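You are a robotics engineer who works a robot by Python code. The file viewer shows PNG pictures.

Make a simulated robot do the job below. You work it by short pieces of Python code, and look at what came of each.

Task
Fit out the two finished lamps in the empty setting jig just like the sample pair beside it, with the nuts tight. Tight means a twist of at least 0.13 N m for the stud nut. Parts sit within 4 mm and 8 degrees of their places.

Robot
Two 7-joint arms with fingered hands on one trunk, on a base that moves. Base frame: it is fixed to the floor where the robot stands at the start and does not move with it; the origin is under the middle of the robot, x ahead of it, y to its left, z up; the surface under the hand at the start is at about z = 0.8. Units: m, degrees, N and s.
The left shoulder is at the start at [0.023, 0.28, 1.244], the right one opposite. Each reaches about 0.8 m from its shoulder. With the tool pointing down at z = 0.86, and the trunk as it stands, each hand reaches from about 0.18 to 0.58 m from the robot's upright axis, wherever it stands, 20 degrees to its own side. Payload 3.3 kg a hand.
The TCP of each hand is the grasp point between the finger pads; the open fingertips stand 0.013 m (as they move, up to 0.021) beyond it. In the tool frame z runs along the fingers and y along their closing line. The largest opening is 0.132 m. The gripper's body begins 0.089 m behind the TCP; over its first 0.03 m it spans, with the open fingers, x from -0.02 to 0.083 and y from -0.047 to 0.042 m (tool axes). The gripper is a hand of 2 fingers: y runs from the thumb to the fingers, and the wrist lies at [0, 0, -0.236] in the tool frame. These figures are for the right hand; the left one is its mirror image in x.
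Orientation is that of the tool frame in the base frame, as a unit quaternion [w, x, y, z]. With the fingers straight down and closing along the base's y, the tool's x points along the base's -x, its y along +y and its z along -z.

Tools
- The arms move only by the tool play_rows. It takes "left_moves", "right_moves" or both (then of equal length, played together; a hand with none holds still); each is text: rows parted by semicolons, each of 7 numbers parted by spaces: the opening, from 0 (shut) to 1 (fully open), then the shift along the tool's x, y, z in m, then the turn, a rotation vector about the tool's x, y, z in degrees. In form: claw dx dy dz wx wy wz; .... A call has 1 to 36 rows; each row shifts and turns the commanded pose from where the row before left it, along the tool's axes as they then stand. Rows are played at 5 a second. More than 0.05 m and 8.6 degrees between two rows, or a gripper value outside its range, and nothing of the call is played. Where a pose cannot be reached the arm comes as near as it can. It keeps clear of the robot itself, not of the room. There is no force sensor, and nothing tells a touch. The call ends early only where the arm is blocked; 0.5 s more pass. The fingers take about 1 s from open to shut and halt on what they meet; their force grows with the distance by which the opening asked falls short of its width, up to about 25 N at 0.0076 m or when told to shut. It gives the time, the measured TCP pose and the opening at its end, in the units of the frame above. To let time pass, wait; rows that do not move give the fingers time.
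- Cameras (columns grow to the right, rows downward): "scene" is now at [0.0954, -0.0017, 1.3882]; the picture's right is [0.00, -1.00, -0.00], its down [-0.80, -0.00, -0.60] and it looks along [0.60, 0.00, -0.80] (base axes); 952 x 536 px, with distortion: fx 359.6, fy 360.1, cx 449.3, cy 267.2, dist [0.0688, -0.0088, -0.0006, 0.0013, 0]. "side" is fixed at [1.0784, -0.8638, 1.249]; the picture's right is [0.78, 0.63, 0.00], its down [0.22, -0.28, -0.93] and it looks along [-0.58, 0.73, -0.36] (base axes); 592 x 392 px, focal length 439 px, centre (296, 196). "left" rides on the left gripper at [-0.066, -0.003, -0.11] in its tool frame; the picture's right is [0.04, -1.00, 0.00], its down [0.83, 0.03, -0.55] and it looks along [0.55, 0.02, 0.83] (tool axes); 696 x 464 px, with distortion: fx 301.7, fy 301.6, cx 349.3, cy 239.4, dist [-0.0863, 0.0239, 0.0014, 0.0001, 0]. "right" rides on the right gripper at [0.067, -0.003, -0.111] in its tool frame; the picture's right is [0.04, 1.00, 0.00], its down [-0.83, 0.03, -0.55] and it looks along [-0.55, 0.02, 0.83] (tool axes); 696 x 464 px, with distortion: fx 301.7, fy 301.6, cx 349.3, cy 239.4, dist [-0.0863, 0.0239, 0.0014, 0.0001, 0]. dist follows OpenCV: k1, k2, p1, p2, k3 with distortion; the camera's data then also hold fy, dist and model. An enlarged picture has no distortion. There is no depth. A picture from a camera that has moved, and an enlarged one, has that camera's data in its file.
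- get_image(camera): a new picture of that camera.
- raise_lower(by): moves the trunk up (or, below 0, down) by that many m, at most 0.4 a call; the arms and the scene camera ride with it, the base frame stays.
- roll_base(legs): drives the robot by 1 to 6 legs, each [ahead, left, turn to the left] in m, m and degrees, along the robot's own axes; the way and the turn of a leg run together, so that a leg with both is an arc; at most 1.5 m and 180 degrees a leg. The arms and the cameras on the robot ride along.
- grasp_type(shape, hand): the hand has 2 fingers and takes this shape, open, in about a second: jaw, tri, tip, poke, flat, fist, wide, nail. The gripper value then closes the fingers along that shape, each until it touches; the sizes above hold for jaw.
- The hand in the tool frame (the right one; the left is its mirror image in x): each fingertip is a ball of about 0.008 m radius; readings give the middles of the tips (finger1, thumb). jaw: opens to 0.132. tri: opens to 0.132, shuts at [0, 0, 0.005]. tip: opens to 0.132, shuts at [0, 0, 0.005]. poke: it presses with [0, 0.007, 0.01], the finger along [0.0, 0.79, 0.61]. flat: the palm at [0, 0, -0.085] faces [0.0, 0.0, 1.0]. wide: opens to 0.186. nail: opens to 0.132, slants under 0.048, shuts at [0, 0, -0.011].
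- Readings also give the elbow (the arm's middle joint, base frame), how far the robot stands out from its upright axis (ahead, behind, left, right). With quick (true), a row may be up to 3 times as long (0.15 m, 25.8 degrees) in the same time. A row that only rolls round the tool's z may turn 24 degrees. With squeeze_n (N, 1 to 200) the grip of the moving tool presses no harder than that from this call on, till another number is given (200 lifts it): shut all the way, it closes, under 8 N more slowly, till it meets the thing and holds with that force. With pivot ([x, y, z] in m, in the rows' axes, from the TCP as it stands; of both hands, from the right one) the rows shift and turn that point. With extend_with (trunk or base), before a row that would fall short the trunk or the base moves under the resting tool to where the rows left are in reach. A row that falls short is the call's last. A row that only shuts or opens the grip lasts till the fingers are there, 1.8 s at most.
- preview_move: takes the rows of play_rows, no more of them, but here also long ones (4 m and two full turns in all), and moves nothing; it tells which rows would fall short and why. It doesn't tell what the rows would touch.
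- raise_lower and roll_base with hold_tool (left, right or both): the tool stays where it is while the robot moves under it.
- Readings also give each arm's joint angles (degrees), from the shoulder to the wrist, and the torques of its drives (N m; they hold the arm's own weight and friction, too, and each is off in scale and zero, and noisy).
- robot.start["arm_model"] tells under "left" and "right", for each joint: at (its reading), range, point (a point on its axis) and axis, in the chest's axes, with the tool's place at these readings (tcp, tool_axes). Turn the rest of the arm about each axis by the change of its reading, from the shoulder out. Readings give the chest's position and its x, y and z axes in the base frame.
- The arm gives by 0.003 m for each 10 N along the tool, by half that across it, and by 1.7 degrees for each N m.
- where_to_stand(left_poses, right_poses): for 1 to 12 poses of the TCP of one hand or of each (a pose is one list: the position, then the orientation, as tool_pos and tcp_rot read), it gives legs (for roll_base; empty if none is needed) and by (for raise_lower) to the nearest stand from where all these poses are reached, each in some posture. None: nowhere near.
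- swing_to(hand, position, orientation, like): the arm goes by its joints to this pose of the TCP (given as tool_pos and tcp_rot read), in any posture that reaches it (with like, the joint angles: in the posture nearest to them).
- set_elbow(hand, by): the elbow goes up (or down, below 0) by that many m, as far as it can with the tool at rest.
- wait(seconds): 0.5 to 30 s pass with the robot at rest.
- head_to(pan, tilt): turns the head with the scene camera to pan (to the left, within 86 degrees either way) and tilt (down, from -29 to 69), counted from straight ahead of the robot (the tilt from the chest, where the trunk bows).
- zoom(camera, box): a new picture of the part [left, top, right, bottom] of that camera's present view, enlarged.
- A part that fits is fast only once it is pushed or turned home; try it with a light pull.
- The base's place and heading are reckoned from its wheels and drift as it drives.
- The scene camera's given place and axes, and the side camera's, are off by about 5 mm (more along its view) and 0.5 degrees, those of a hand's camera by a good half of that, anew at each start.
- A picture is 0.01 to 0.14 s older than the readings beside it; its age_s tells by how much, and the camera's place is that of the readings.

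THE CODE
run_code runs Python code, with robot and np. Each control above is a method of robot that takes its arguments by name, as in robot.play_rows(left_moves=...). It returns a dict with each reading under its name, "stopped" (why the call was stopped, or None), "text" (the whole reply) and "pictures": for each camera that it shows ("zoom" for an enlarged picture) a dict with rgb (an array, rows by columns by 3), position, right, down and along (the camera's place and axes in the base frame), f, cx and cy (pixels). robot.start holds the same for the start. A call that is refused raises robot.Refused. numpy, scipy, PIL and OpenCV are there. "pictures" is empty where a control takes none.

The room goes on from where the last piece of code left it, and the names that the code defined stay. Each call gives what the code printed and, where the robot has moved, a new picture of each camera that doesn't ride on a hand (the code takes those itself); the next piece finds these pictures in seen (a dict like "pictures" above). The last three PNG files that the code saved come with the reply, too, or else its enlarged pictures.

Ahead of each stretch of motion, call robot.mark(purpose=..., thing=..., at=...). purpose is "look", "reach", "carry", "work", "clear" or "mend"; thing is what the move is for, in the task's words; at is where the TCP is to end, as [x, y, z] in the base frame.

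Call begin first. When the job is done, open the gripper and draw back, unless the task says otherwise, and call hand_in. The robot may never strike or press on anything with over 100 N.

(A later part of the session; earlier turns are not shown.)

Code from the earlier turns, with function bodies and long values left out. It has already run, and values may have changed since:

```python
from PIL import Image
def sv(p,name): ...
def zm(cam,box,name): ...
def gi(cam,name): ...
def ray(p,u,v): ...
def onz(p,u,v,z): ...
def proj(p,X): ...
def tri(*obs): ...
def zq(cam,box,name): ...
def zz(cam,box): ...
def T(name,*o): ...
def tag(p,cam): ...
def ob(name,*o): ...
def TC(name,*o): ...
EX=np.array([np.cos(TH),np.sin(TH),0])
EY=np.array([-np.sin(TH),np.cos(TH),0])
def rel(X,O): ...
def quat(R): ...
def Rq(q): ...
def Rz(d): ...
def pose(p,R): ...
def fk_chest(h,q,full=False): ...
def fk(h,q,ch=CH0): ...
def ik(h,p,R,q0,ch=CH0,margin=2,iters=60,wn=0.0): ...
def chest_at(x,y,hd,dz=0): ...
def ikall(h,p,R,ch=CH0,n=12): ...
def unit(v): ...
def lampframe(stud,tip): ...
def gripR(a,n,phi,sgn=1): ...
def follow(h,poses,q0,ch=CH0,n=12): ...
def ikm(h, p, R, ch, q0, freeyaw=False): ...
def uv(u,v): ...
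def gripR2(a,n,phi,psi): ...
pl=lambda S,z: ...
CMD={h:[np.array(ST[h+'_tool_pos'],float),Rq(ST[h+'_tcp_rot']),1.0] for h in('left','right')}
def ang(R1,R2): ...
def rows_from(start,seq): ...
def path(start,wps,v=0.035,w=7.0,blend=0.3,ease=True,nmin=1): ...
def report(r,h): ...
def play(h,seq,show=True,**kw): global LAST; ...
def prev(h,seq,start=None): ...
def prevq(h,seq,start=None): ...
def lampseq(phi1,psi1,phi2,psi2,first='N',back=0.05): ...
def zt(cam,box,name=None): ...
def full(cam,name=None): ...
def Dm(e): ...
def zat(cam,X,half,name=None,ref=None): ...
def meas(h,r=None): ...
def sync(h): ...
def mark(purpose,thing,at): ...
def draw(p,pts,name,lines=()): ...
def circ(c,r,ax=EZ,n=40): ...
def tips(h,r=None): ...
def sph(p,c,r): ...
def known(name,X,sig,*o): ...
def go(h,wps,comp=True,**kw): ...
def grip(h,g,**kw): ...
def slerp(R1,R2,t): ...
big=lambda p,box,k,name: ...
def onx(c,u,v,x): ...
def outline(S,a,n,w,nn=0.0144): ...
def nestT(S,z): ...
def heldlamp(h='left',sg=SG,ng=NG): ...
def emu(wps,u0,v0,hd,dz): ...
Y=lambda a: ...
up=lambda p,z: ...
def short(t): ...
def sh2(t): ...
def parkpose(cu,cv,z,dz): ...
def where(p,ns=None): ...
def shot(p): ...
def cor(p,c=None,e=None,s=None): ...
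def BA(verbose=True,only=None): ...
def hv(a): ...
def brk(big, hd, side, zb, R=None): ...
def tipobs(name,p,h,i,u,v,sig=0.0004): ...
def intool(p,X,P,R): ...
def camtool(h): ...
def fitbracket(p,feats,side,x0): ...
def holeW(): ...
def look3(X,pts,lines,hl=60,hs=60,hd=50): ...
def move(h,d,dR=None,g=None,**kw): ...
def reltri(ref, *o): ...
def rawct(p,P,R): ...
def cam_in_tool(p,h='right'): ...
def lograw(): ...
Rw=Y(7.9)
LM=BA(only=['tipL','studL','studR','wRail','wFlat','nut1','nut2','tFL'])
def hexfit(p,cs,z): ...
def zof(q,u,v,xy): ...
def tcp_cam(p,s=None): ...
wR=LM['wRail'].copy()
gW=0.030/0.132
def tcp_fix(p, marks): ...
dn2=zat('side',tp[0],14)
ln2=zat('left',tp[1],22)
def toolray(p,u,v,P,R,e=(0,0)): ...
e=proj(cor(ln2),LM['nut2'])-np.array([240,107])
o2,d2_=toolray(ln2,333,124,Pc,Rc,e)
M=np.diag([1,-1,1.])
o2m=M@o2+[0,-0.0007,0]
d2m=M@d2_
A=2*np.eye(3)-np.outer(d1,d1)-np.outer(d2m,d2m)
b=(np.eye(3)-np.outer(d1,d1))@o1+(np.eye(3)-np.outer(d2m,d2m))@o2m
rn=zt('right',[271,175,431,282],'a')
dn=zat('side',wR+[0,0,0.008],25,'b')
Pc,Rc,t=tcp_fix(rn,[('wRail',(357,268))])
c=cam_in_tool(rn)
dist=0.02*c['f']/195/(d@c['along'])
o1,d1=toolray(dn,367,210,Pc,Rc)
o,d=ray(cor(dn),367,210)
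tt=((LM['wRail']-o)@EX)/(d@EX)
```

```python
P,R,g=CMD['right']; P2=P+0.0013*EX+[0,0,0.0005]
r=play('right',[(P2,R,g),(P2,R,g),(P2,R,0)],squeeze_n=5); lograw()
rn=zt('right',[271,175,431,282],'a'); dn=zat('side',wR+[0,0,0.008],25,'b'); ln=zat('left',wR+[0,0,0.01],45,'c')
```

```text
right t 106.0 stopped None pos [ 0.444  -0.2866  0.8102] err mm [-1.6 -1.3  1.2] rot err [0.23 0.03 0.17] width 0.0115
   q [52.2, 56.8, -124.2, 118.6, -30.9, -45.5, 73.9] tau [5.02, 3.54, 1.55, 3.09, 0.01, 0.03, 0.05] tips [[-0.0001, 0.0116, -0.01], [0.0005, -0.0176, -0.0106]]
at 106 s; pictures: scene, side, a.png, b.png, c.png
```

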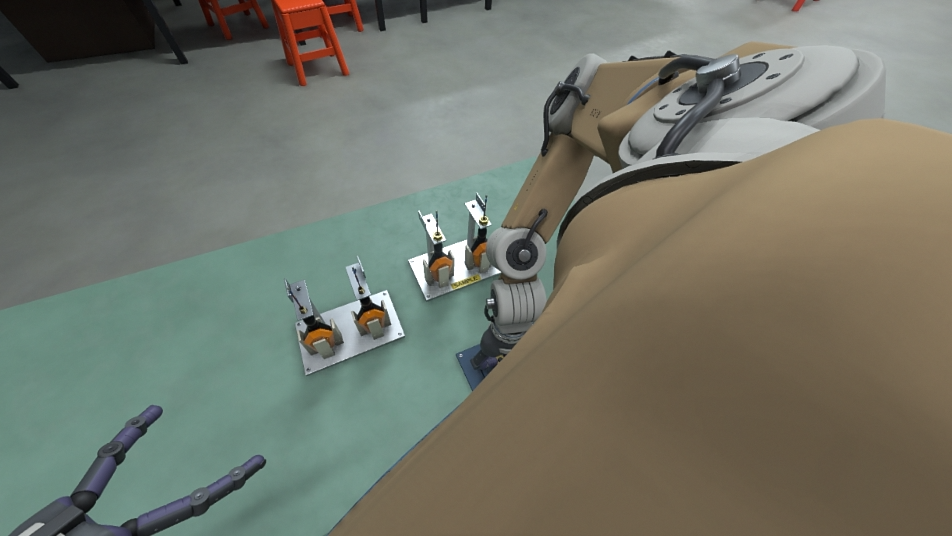

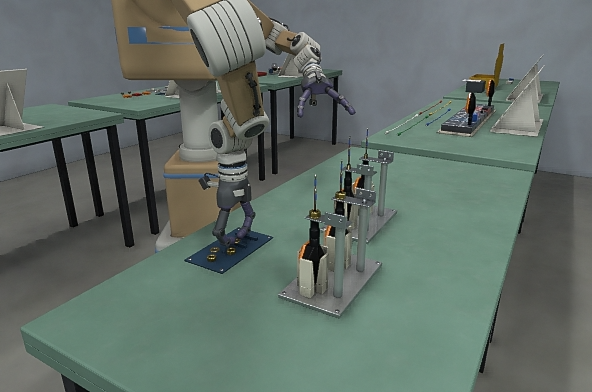

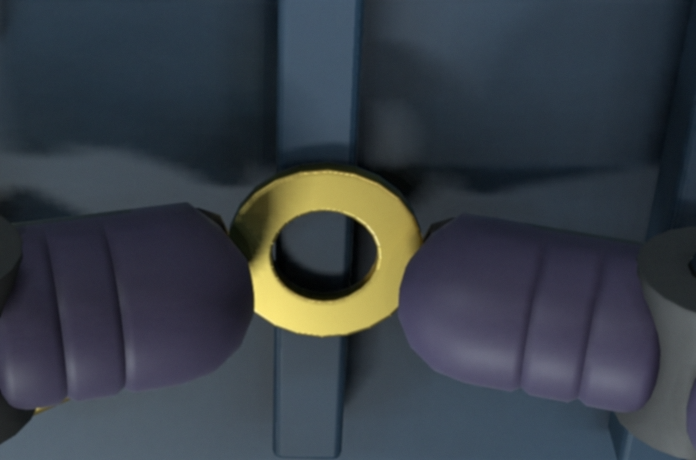

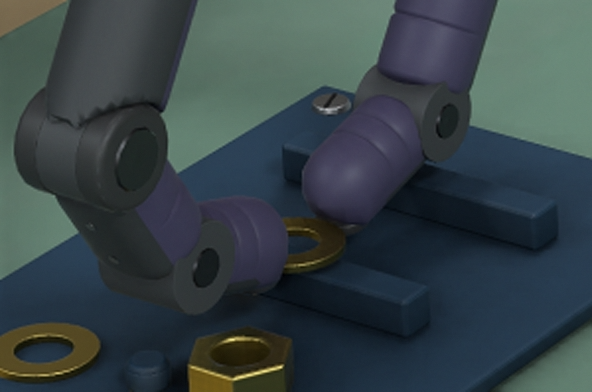

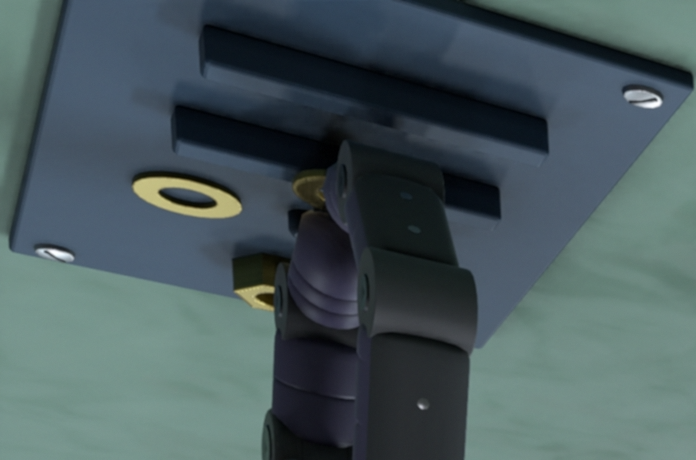

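```python
mark('carry','washer',up(LM['studL'],0.95))
r=move('right',np.array([0,0,0.032]),v=0.008,ease=False); lograw()
rn2=zt('right',[271,175,431,282],'a'); dn=zat('side',meas('right')[0]+[0,0,0.004],25,'b'); ln=zat('left',meas('right')[0],45,'c')
```

```text
right t 107.4 stopped None pos [ 0.4441 -0.2869  0.8409] err mm [-1.5 -1.6 -0.1] rot err [0.22 0.14 0.17] width 0.0109
   q [56.2, 60.1, -123.1, 125.9, -38.6, -46.9, 79.4] tau [5.48, 3.2, 1.79, 3.05, -0.08, 0.06, 0.08] tips [[0.0, 0.0129, -0.0093], [0.0004, -0.0167, -0.0109]]
at 107 s; pictures: scene, side, a.png, b.png, c.png
```

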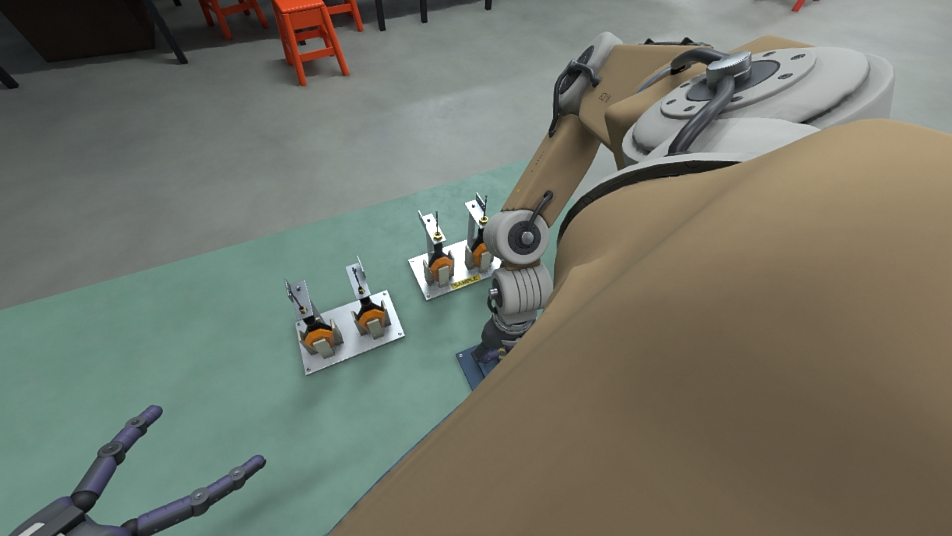

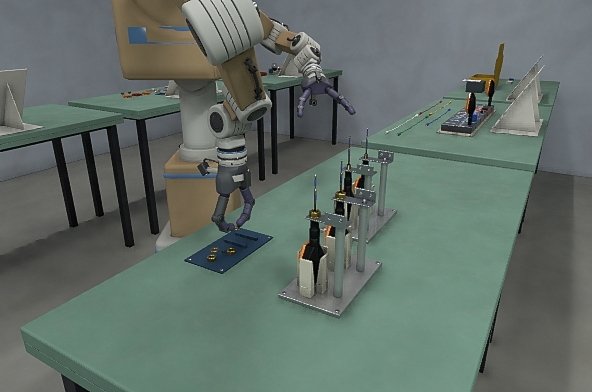

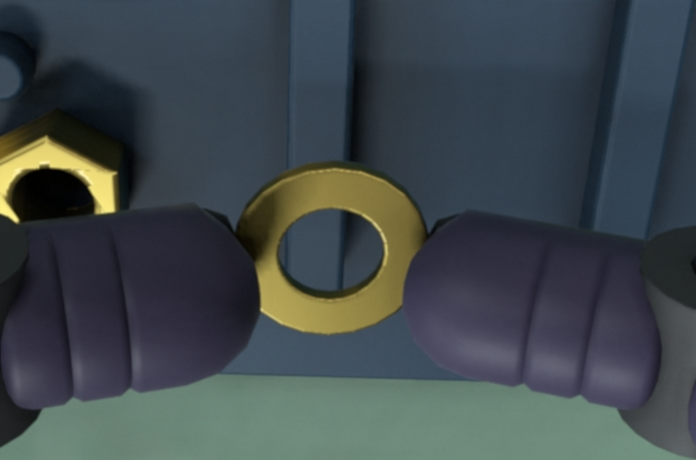

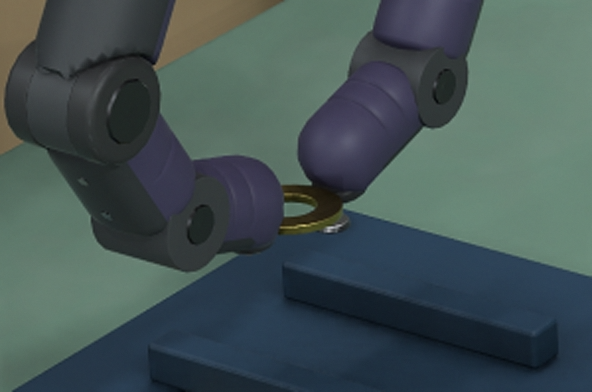

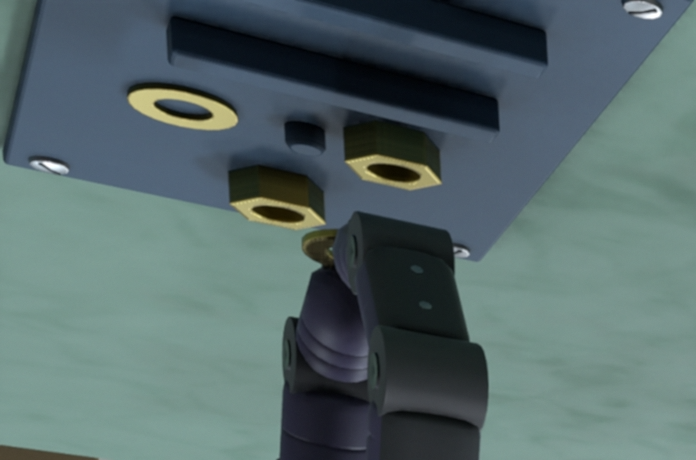

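```python
c=cam_in_tool(rn2); o,d=ray(c,332,252); wT=o+d*(-0.002-o[2])/d[2]; print(wT*1000)
OFF=np.array([0.0005,0.0005,-0.0008])   # commanded minus true pose, typical so far
hov=up(LM['studL'],LM['tipL'][2]+0.011)-Rw@wT+OFF
P=CMD['right'][0].copy()
seq=path(CMD['right'],[(np.array([0.47,-0.24,0.90]),Rw,0),(np.array([0.515,-0.08,1.03]),Rw,0),(hov+[-0.02,-0.015,0.008],Rw,0),(hov,Rw,0)],v=0.028,blend=0.45)
t=prevq('right',seq+[(hov-[0,0,0.085],Rw,0)]); print(len(seq),t)
def look4(X,hr=70,hl=45,hs=35,hd=30,rc=(351,228)):
    a=zt('right',[rc[0]-hr,rc[1]-hr*2/3,rc[0]+hr,rc[1]+hr*2/3]); b=zat('left',X,hl); c=zat('scene',X,hs); d=zat('side',X,hd)
    sv(a,'a.png'); sv(c,'c.png')
    W=Image.new('RGB',(696+592,460)); W.paste(Image.fromarray(b['rgb']),(0,0)); W.paste(Image.fromarray(d['rgb']),(696,0)); W.save('b.png'); sv(c,'c.png')
    return a,b,c,d
if t.startswith('every'):
    r=play('right',seq); lograw()
    ra,la,sa,da=look4(LM['tipL']+[0,0,0.002],hr=80,rc=(351,215))
    for p in(ra,la,sa,da): where(p,['tipL'])
```

```text
[ 0.0246 -2.5666 -2.    ]
17 every row is in reach
right t 112.0 stopped None pos [0.5685 0.0359 1.029 ] err mm [-2.2 -1.1 -0.5] rot err [0.23 0.03 0.17] width 0.0099
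   q [99.8, 12.3, -113.7, 82.1, -69.6, 12.0, 101.5] tau [14.68, -0.32, 4.64, -1.62, -0.04, 0.09, 0.03] tips [[0.0001, 0.0127, -0.0092], [0.0004, -0.0167, -0.0109]]
{'tipL': (313, 270)}
{'tipL': (348, 220)}
{'tipL': (473, 275)}
{'tipL': (292, 205)}
at 112 s; pictures: scene, side, a.png, b.png, c.png
```

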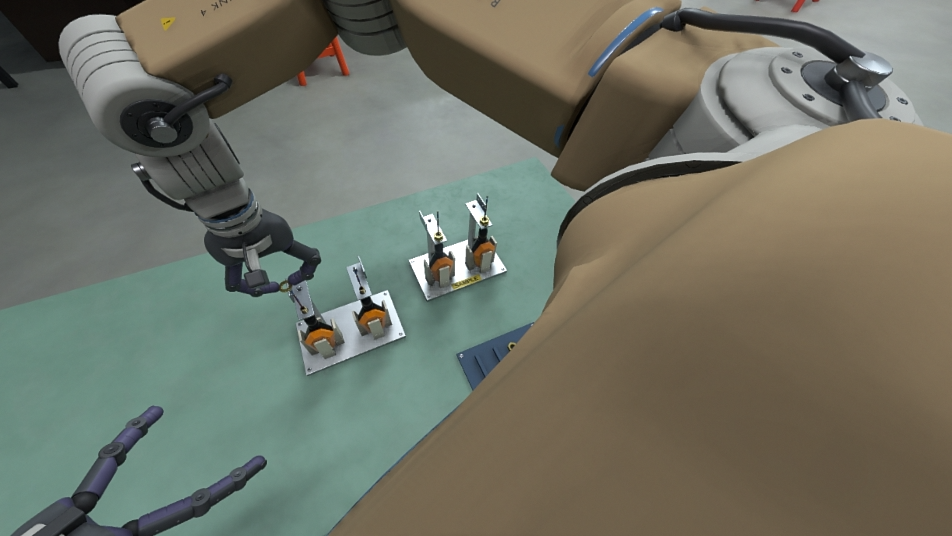

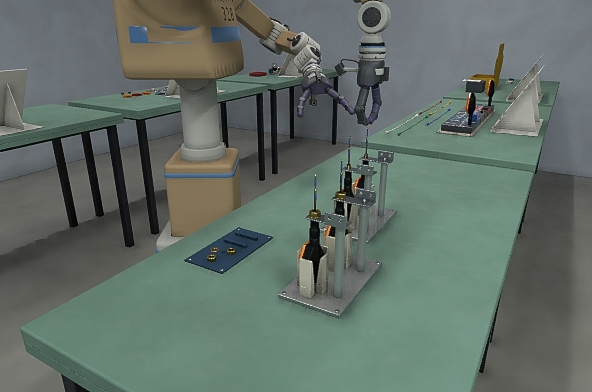

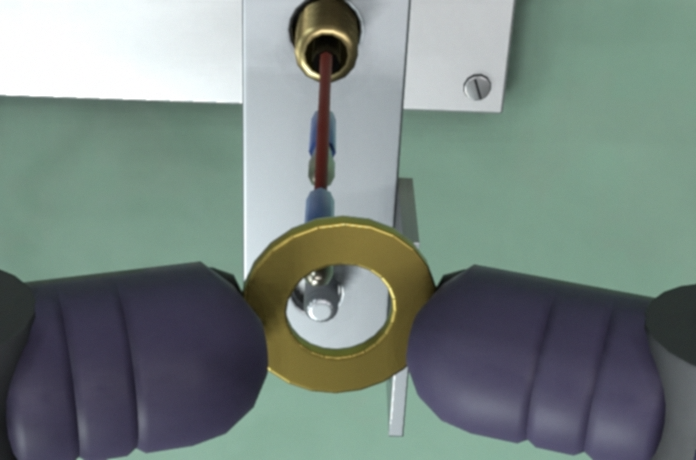

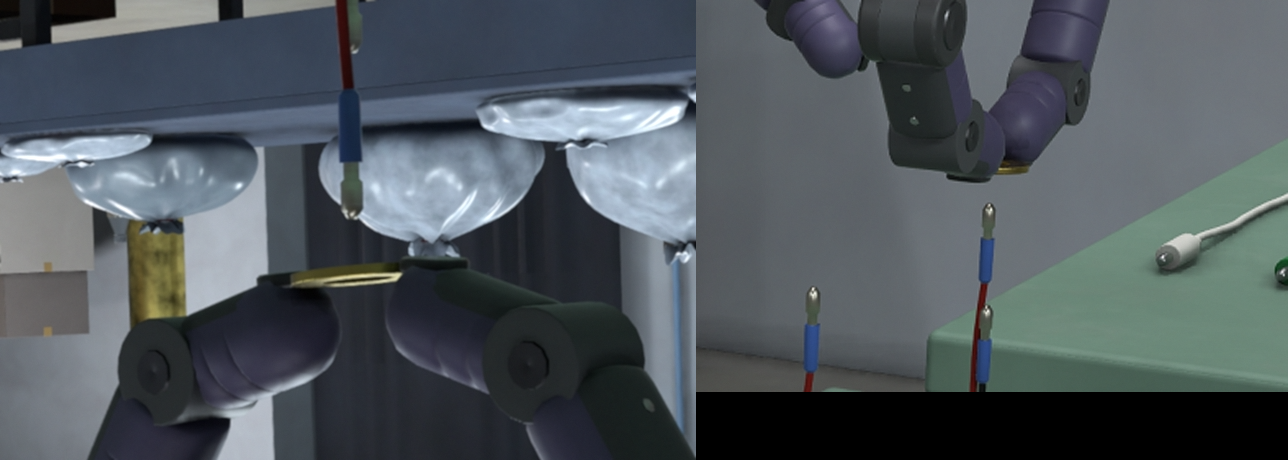

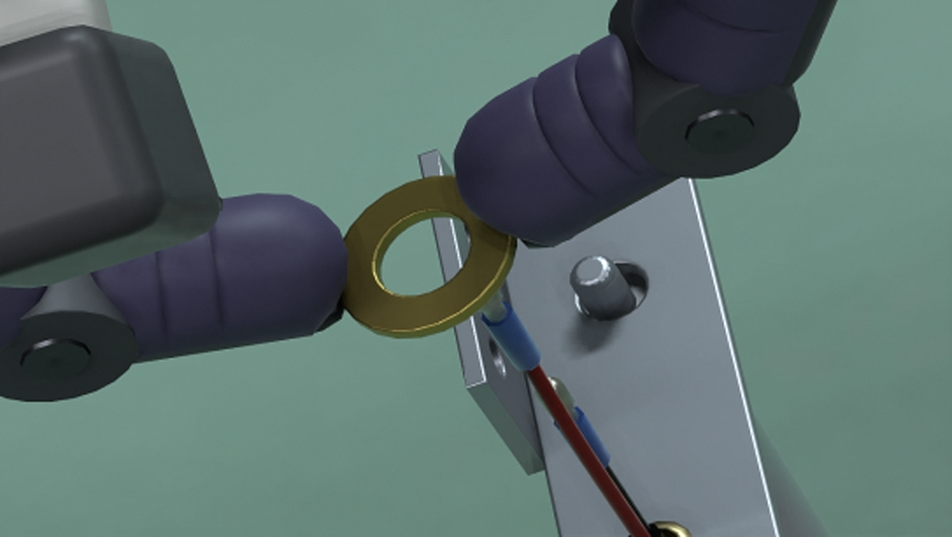

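```python
Wc=reltri(LM['tipL'],(ra,(341,311),(316,275)),(la,(346,280),(351,219)))
print(proj(cor(sa),Wc),proj(cor(da),Wc)+[696,0],(Wc-LM['studL'])*1000)
Pc,Rc,t=tcp_fix(ra,[('tipL',(316,275)),('studL',(326,54))]); print(Pc,t*1000,'washer in tool',Rc.T@(Wc-Pc)*1000,'cmd-true',(CMD['right'][0]-Pc)*1000)
```

```text
rel mm [-2.6182  1.554   9.5121] [1.02 1.02]
[428.5566 252.3238] [984.2627 163.1352] [-2.1677  1.2449 74.3394]
[0.568  0.0374 1.0299] [-0.99   -0.5256  0.4549] washer in tool [-0.0204 -2.2721 -0.8803] cmd-true [ 2.6777 -0.449  -0.439 ]
at 112 s; pictures: none, as the robot has not moved
```

```python
Wc=reltri(LM['tipL'],(ra,(341,311),(316,275)),(la,(355,279),(351,219)))
print(proj(cor(sa),Wc),(Wc-LM['studL'])*1000)
e=Wc-LM['studL']
d=np.array([-e[0],-e[1],-(e[2]-0.0048)])
r=move('right',[np.array([d[0],d[1],-0.005]),d],v=0.010); lograw()
ra,la,sa,da=look4(LM['studL']+[0,0,0.003],hr=70,rc=(351,220))
for p in(ra,la,sa,da): where(p,['studL'])
```

```text
rel mm [-1.9742  2.0839  9.175 ] [0.43 0.43]
[424.677  250.2718] [-1.5237  1.7749 74.0022]
right t 114.3 stopped None pos [0.5714 0.0336 0.9609] err mm [-0.8 -1.6  0.6] rot err [0.11 0.02 0.17] width 0.0104
   q [91.1, 10.8, -116.8, 75.9, -64.1, 6.9, 98.0] tau [14.67, 0.18, 4.59, -0.7, 0.05, -0.02, 0.09] tips [[0.0001, 0.0127, -0.0092], [0.0004, -0.0167, -0.0109]]
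{'studL': (347, 236)}
{'studL': (341, 210)}
{'studL': (475, 276)}
{'studL': (296, 209)}
at 114 s; pictures: scene, side, a.png, b.png, c.png
```

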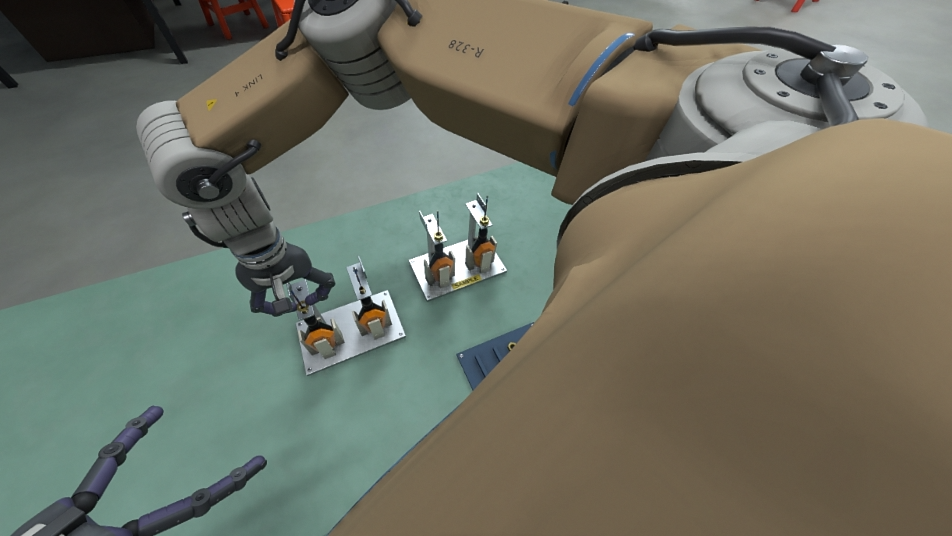

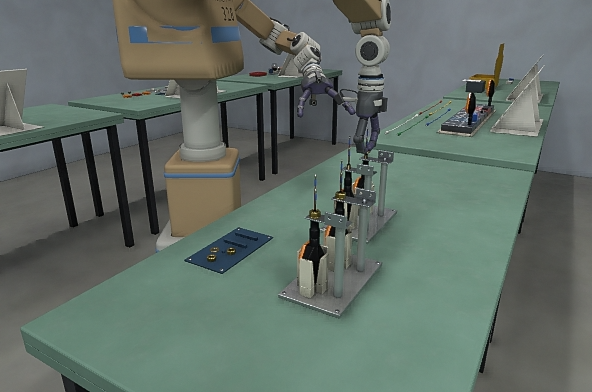

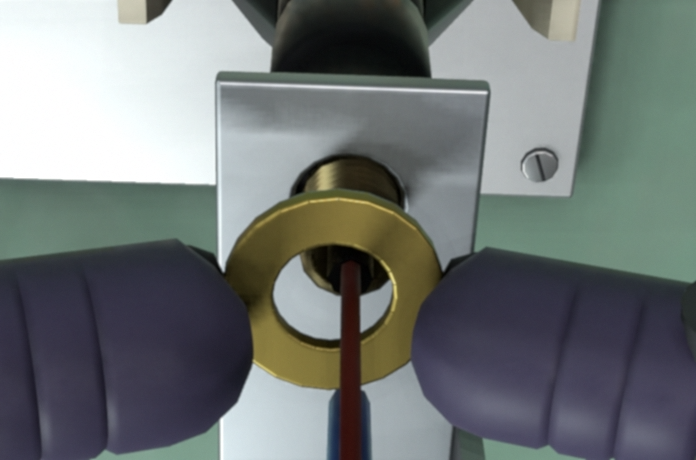

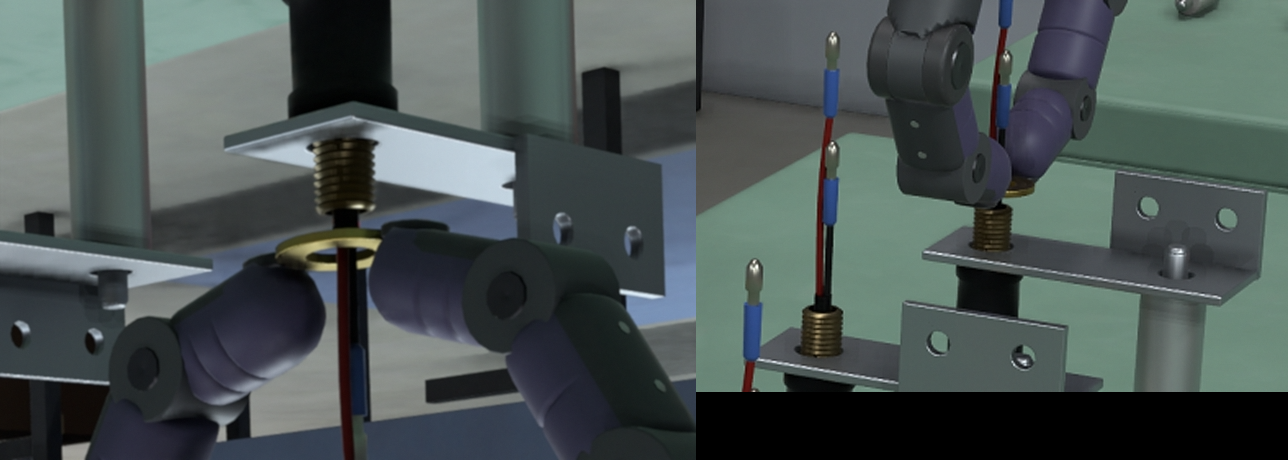

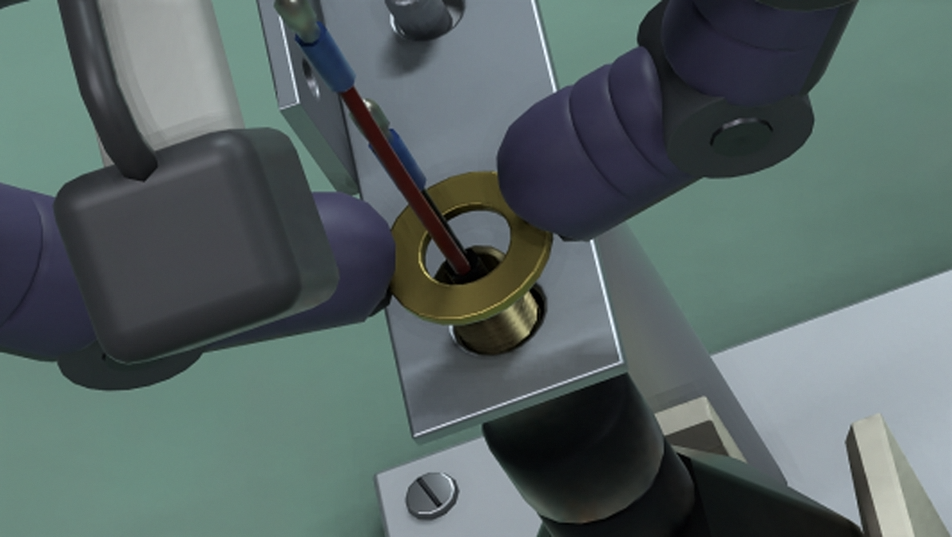

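```python
Wc=reltri(LM['studL'],(ra,(334.5,296.5),(348,249)),(la,(340,255),(346,208)),(sa,(465,244),(472,278)))
draw(ra,[],'a',[circ(LM['studL'],0.005),circ(Wc,0.0053),circ(Wc,0.01)]); draw(sa,[],'c',[circ(LM['studL'],0.005),circ(Wc,0.0053),circ(Wc,0.01)]); draw(la,[],'b',[circ(LM['studL'],0.005),circ(Wc,0.0053),circ(Wc,0.01)])
```

```text
rel mm [ 0.6516 -1.3639  6.9653] [0.44 0.33 0.12]
at 114 s; pictures: a.png, c.png, b.png
```

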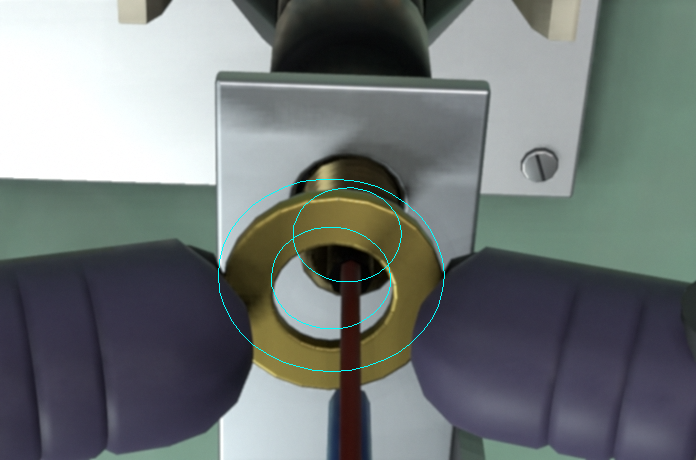

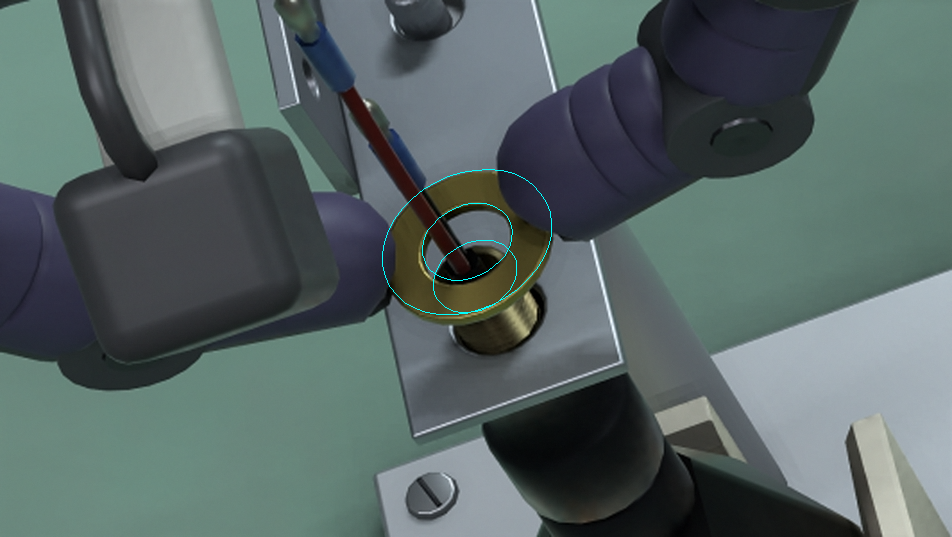

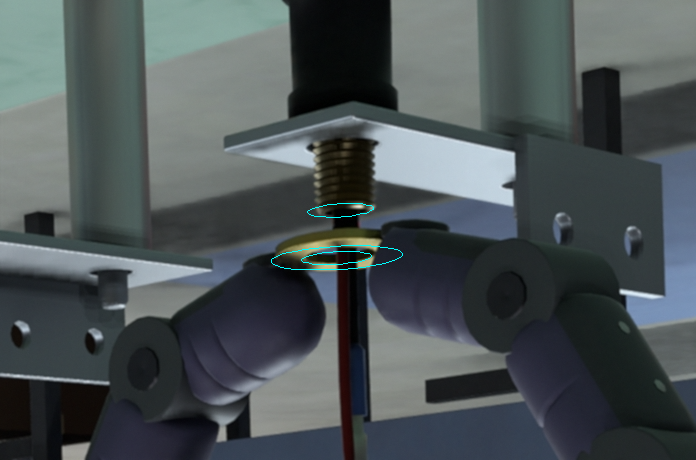

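```python
r=move('right',[np.array([-0.00075,0.00135,-0.0015]),np.array([-0.00075,0.00135,-0.0088])],v=0.002); lograw()
ra,la,sa,da=look4(LM['studL']+[0,0,0.0],hr=70,rc=(351,220))
```

```text
right t 116.1 stopped None pos [0.57   0.0354 0.9531] err mm [-1.5 -1.2  1.6] rot err [0.11 0.02 0.17] width 0.0097
   q [89.9, 10.2, -117.1, 74.5, -63.4, 6.5, 97.6] tau [14.46, 0.37, 4.33, -0.55, -0.18, 0.06, 0.09] tips [[0.0003, 0.0123, -0.0105], [-0.0002, -0.0178, -0.0099]]
at 116 s; pictures: scene, side, a.png, b.png, c.png
```

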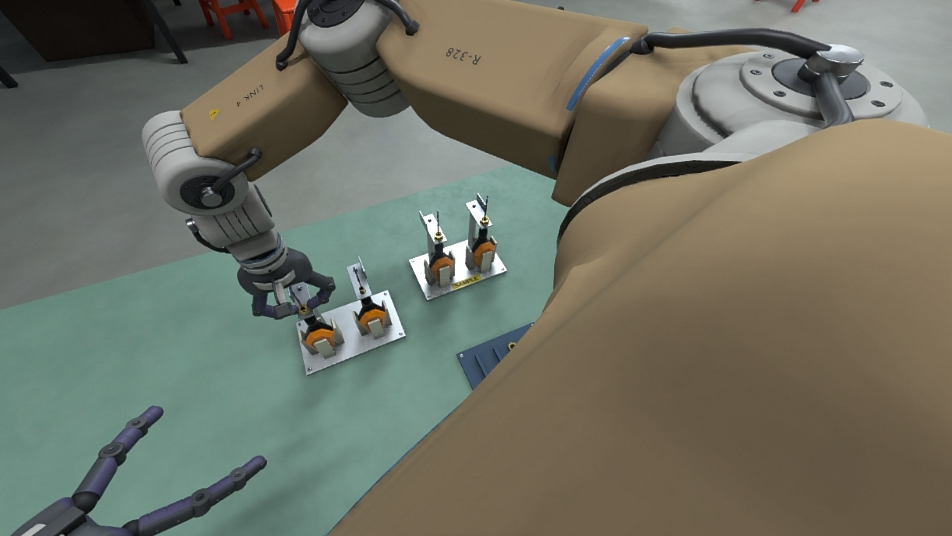

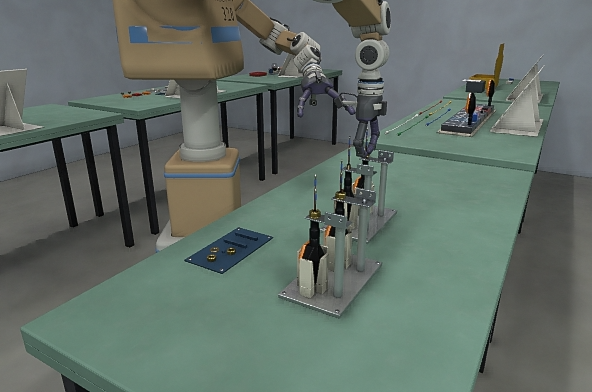

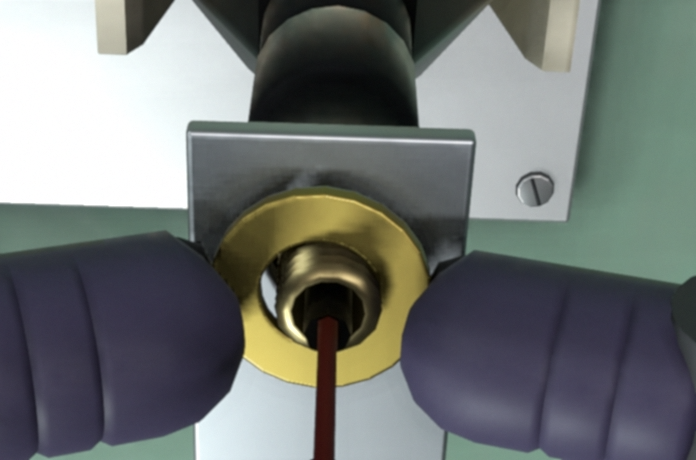

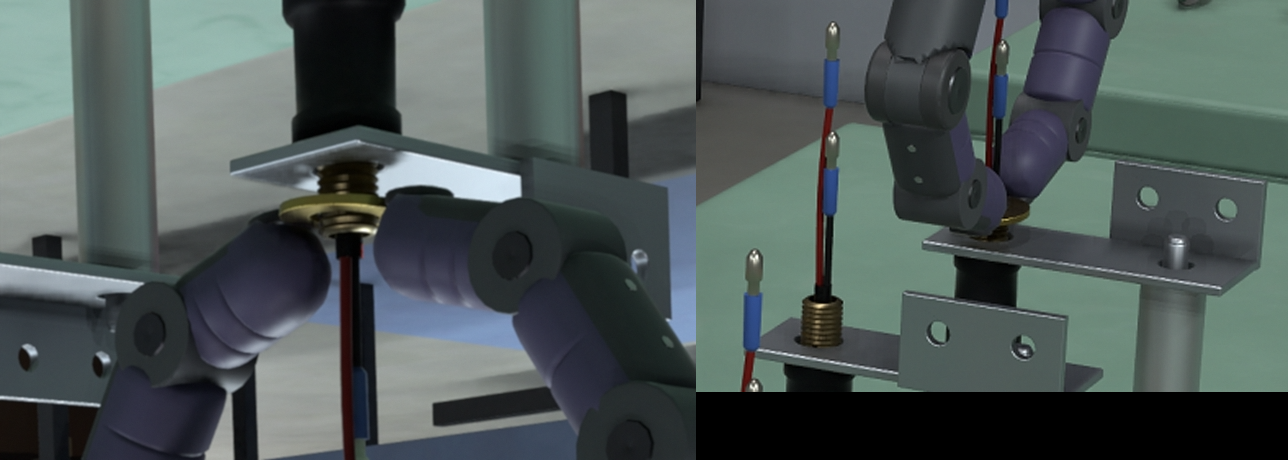

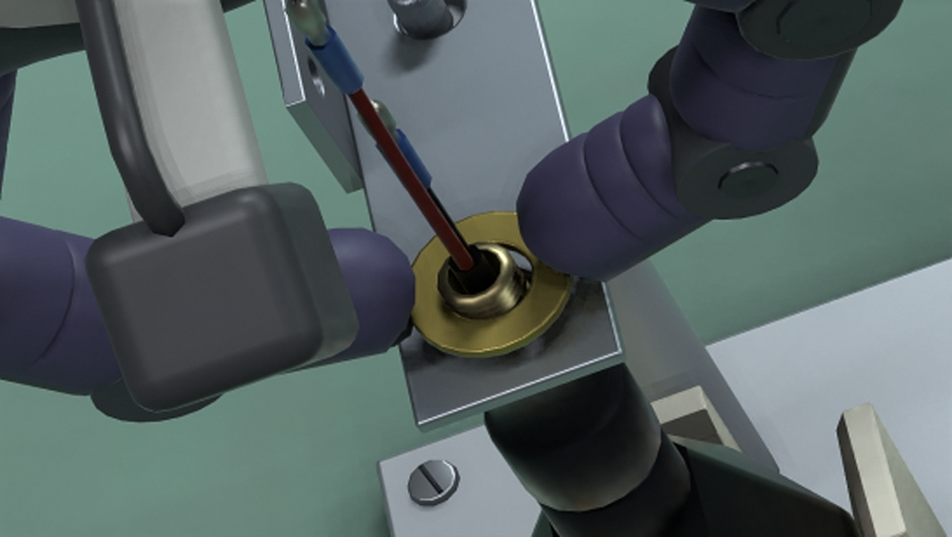

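```python
r=move('right',np.array([0.0,0.0008,-0.0035]),v=0.002,show=False)
mark('clear','washer',CMD['right'][0]+[0,0,0.02])
r=grip('right',gW)
la=zat('left',LM['studL'],45,'b'); ra=zt('right',[281,173,421,267],'a')
```

```text
right t 118.6 stopped None pos [0.5696 0.0369 0.9469] err mm [-1.9 -0.5 -1.1] rot err [0.11 0.02 0.17] width 0.0291
   q [89.3, 9.5, -118.6, 73.6, -61.9, 6.8, 97.7] tau [15.15, -0.21, 4.3, -0.99, -0.01, 0.03, 0.04] tips [[-0.0002, 0.0227, -0.0108], [0.0001, -0.0243, -0.0104]]
at 119 s; pictures: scene, side, b.png, a.png
```

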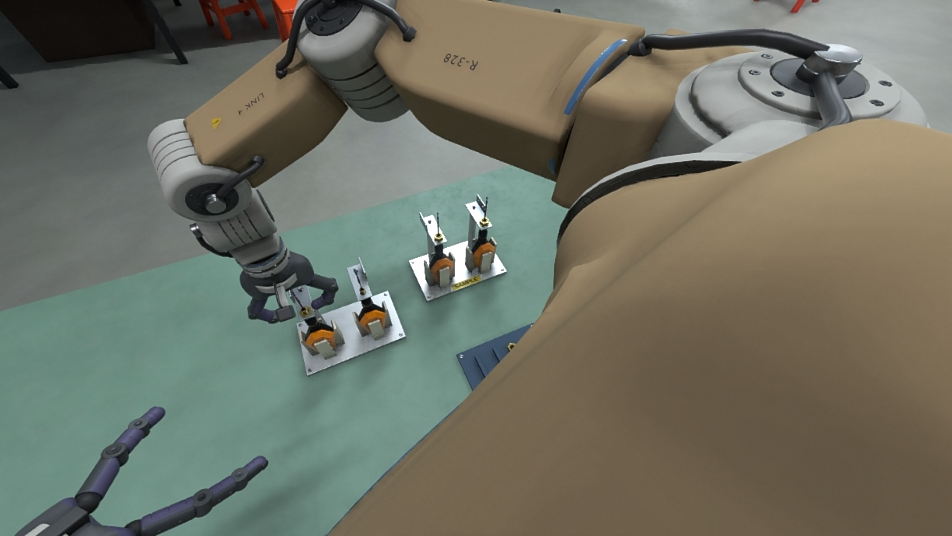

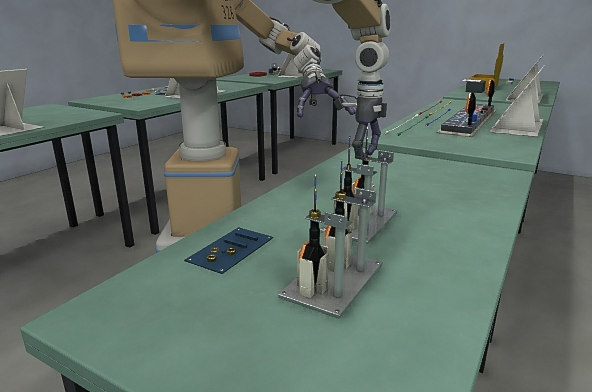

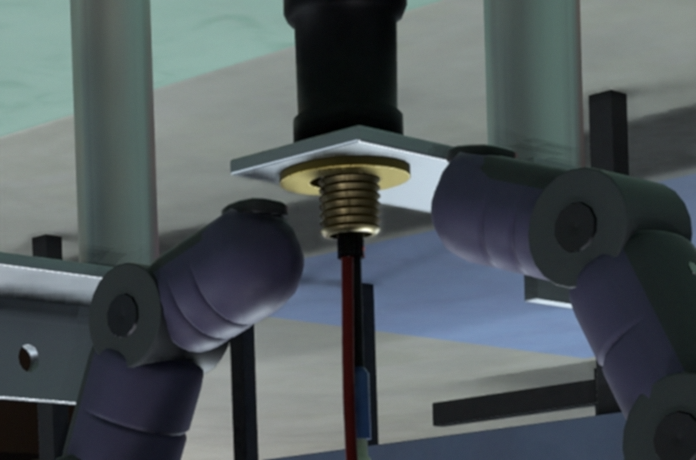

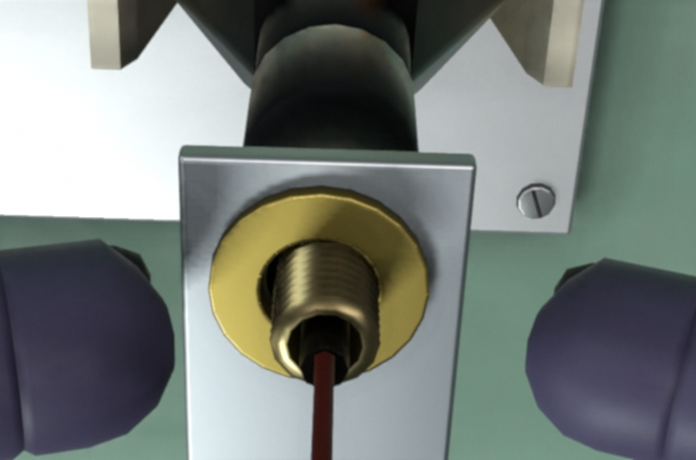

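```python
wFl=LM['wFlat'].copy(); ZTRAY=wFl[2]-0.0016
P=CMD['right'][0].copy()
OFF=np.array([0.0012,0.0008,-0.0004])
tgt=up(wFl,ZTRAY+0.013)+OFF+0.0005*EY
mark('reach','washer',up(wFl,ZTRAY))
seq=path(CMD['right'],[(P+[0,0,0.022],Rw,gW),(P+[-0.055,-0.01,0.035],Rw,gW),(np.array([0.475,-0.16,0.94]),Rw,gW),(tgt+[0,0.01,0.04],Rw,gW),(tgt,Rw,gW)],v=0.032,blend=0.45)
t=prevq('right',seq+[(tgt-[0,0,0.017],Rw,gW)]); print(len(seq),t)
if t.startswith('every'):
    r=play('right',seq); lograw()
    rn=zt('right',[261,150,441,270],'a'); where(rn,['wFlat','nut1','nut2']); dn=zat('side',wFl+[0,0,0.01],30,'b')
```

```text
18 every row is in reach
right t 123.2 stopped None pos [ 0.4273 -0.3333  0.816 ] err mm [-1.5  0.8  0.4] rot err [0.23 0.03 0.17] width 0.0295
   q [43.2, 66.8, -122.6, 121.9, -18.2, -47.5, 57.7] tau [3.69, 4.85, 1.0, 3.44, -0.1, -0.05, 0.09] tips [[-0.0002, 0.0227, -0.0108], [0.0001, -0.0243, -0.0104]]
{'wFlat': (346, 249), 'nut2': (70, 418)}
at 123 s; pictures: scene, side, a.png, b.png
```

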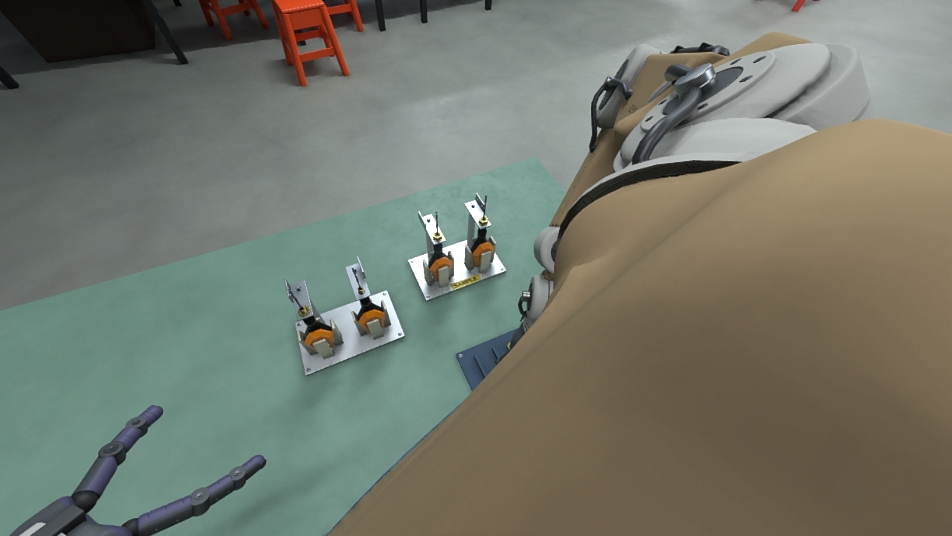

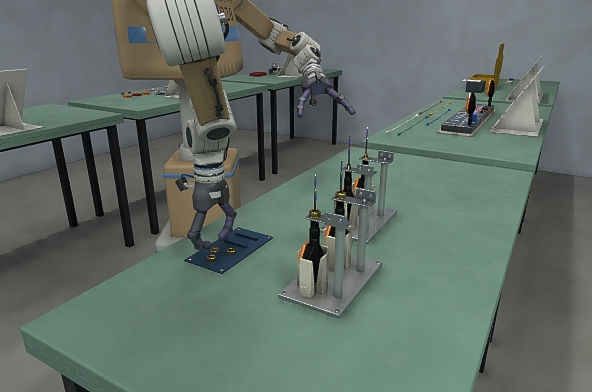

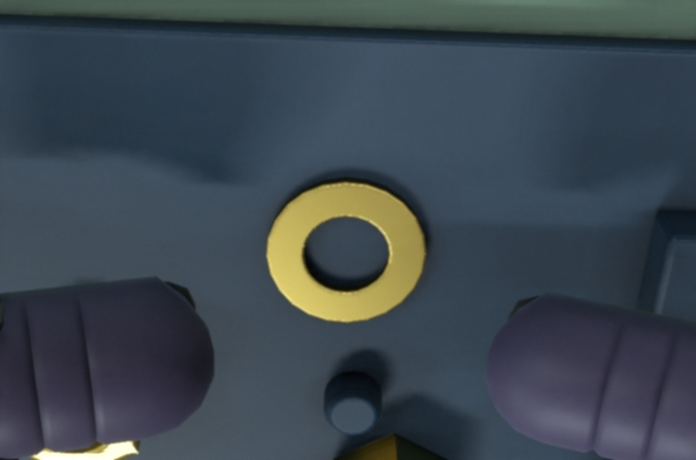

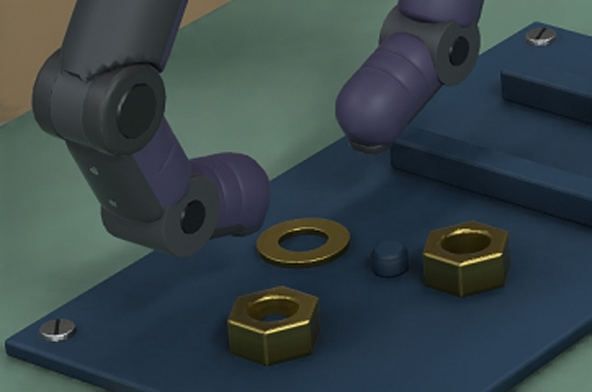

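```python
Pc,Rc,t=tcp_fix(rn,[('wFlat',(346.5,252.5))]); w=Rc.T@(LM['wFlat']-Pc); print('tcp',Pc,t*1000,'washer in tool',w*1000)
o,d=ray(cor(dn),369,152); tt=((Pc-o)@EX)/(d@EX); print('nail by side view',rel(o+d*tt,up(LM['wFlat'],ZTRAY)))
d=LM['wFlat']-Pc+0.0012*EY; d[2]=ZTRAY-0.0010-Pc[2]; print(d*1000)
r=move('right',[np.array([d[0],d[1],d[2]*0.5]),d],v=0.004); lograw()
rn=zt('right',[271,175,431,282],'a'); dn=zat('side',wFl+[0,0,0.006],25,'b')
```

```text
tcp [ 0.4288 -0.3341  0.8165] [-0.3832 -0.0731 -0.2162] washer in tool [ 1.2593 -1.1214 11.9651]
nail by side view [ 1.2928 21.6197 13.7288]
[ -1.294   -0.0804 -14.5633]
right t 124.7 stopped None pos [ 0.4252 -0.3348  0.8031] err mm [-2.2 -0.6  2.1] rot err [0.23 0.03 0.06] width 0.0298
   q [41.2, 65.1, -122.6, 118.7, -15.0, -46.5, 56.1] tau [2.06, 5.26, 0.27, 2.98, -0.05, 0.32, -0.04] tips [[-0.0003, 0.0223, -0.0123], [0.0001, -0.0243, -0.0104]]
at 125 s; pictures: scene, side, a.png, b.png
```

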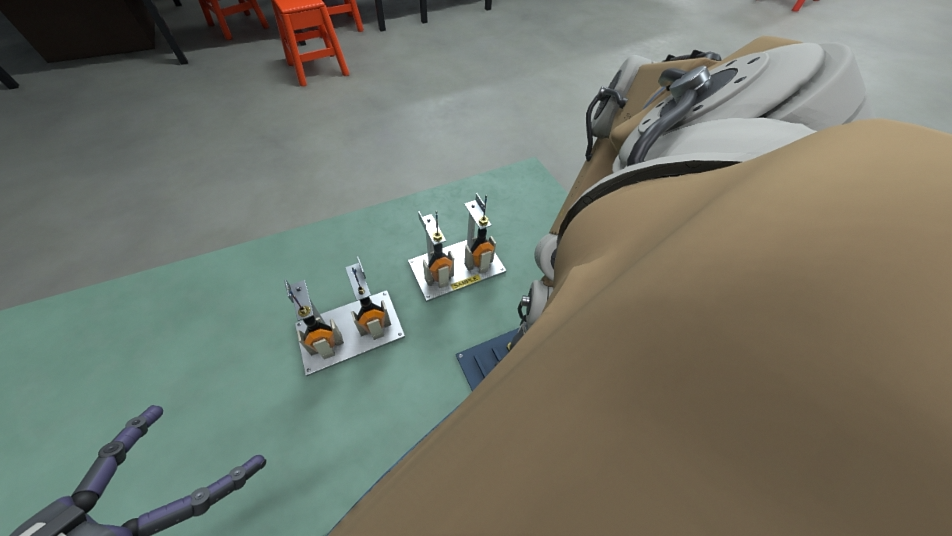

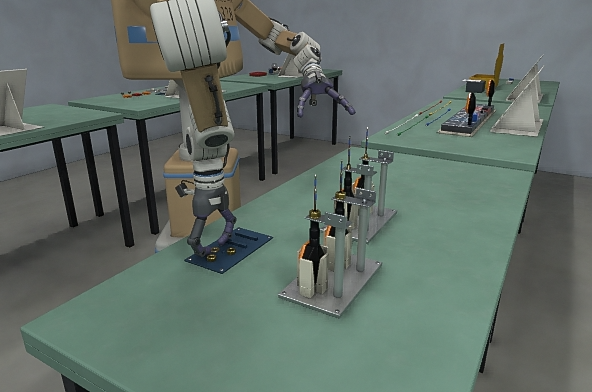

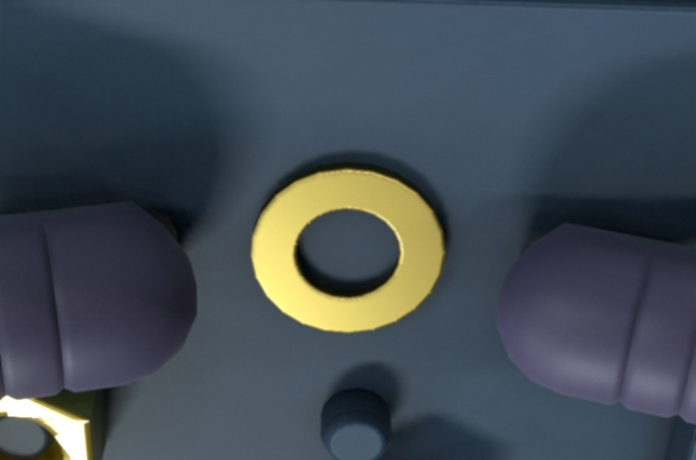

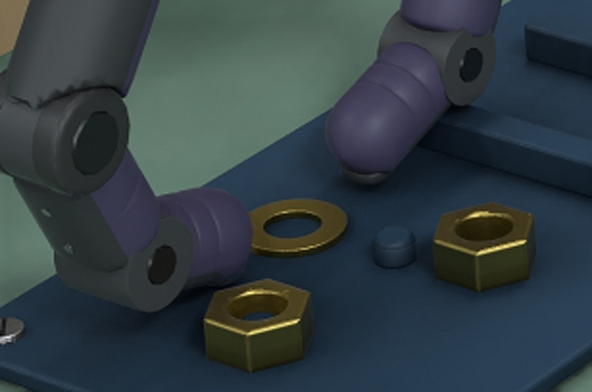

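```python
r=grip('right',0,squeeze_n=5)
rn=zt('right',[271,175,431,282],'a')
mark('carry','washer',up(LM['studR'],0.95))
if r['right_width']>0.006:
    r=move('right',np.array([0,0,0.032]),v=0.008,ease=False); lograw()
    rn2=zt('right',[271,175,431,282],'b'); dn=zat('side',meas('right')[0]+[0,0,0.004],25,'c')
```

```text
right t 126.6 stopped None pos [ 0.4252 -0.3351  0.8028] err mm [-2.2 -0.9  1.8] rot err [0.11 0.02 0.06] width 0.0
   q [41.2, 64.9, -122.6, 118.6, -15.4, -46.6, 56.3] tau [3.48, 5.19, 0.81, 2.65, 0.04, 0.07, 0.06] tips [[-0.0006, 0.0061, -0.011], [0.0003, -0.0075, -0.0106]]
at 127 s; pictures: scene, side, a.png
```

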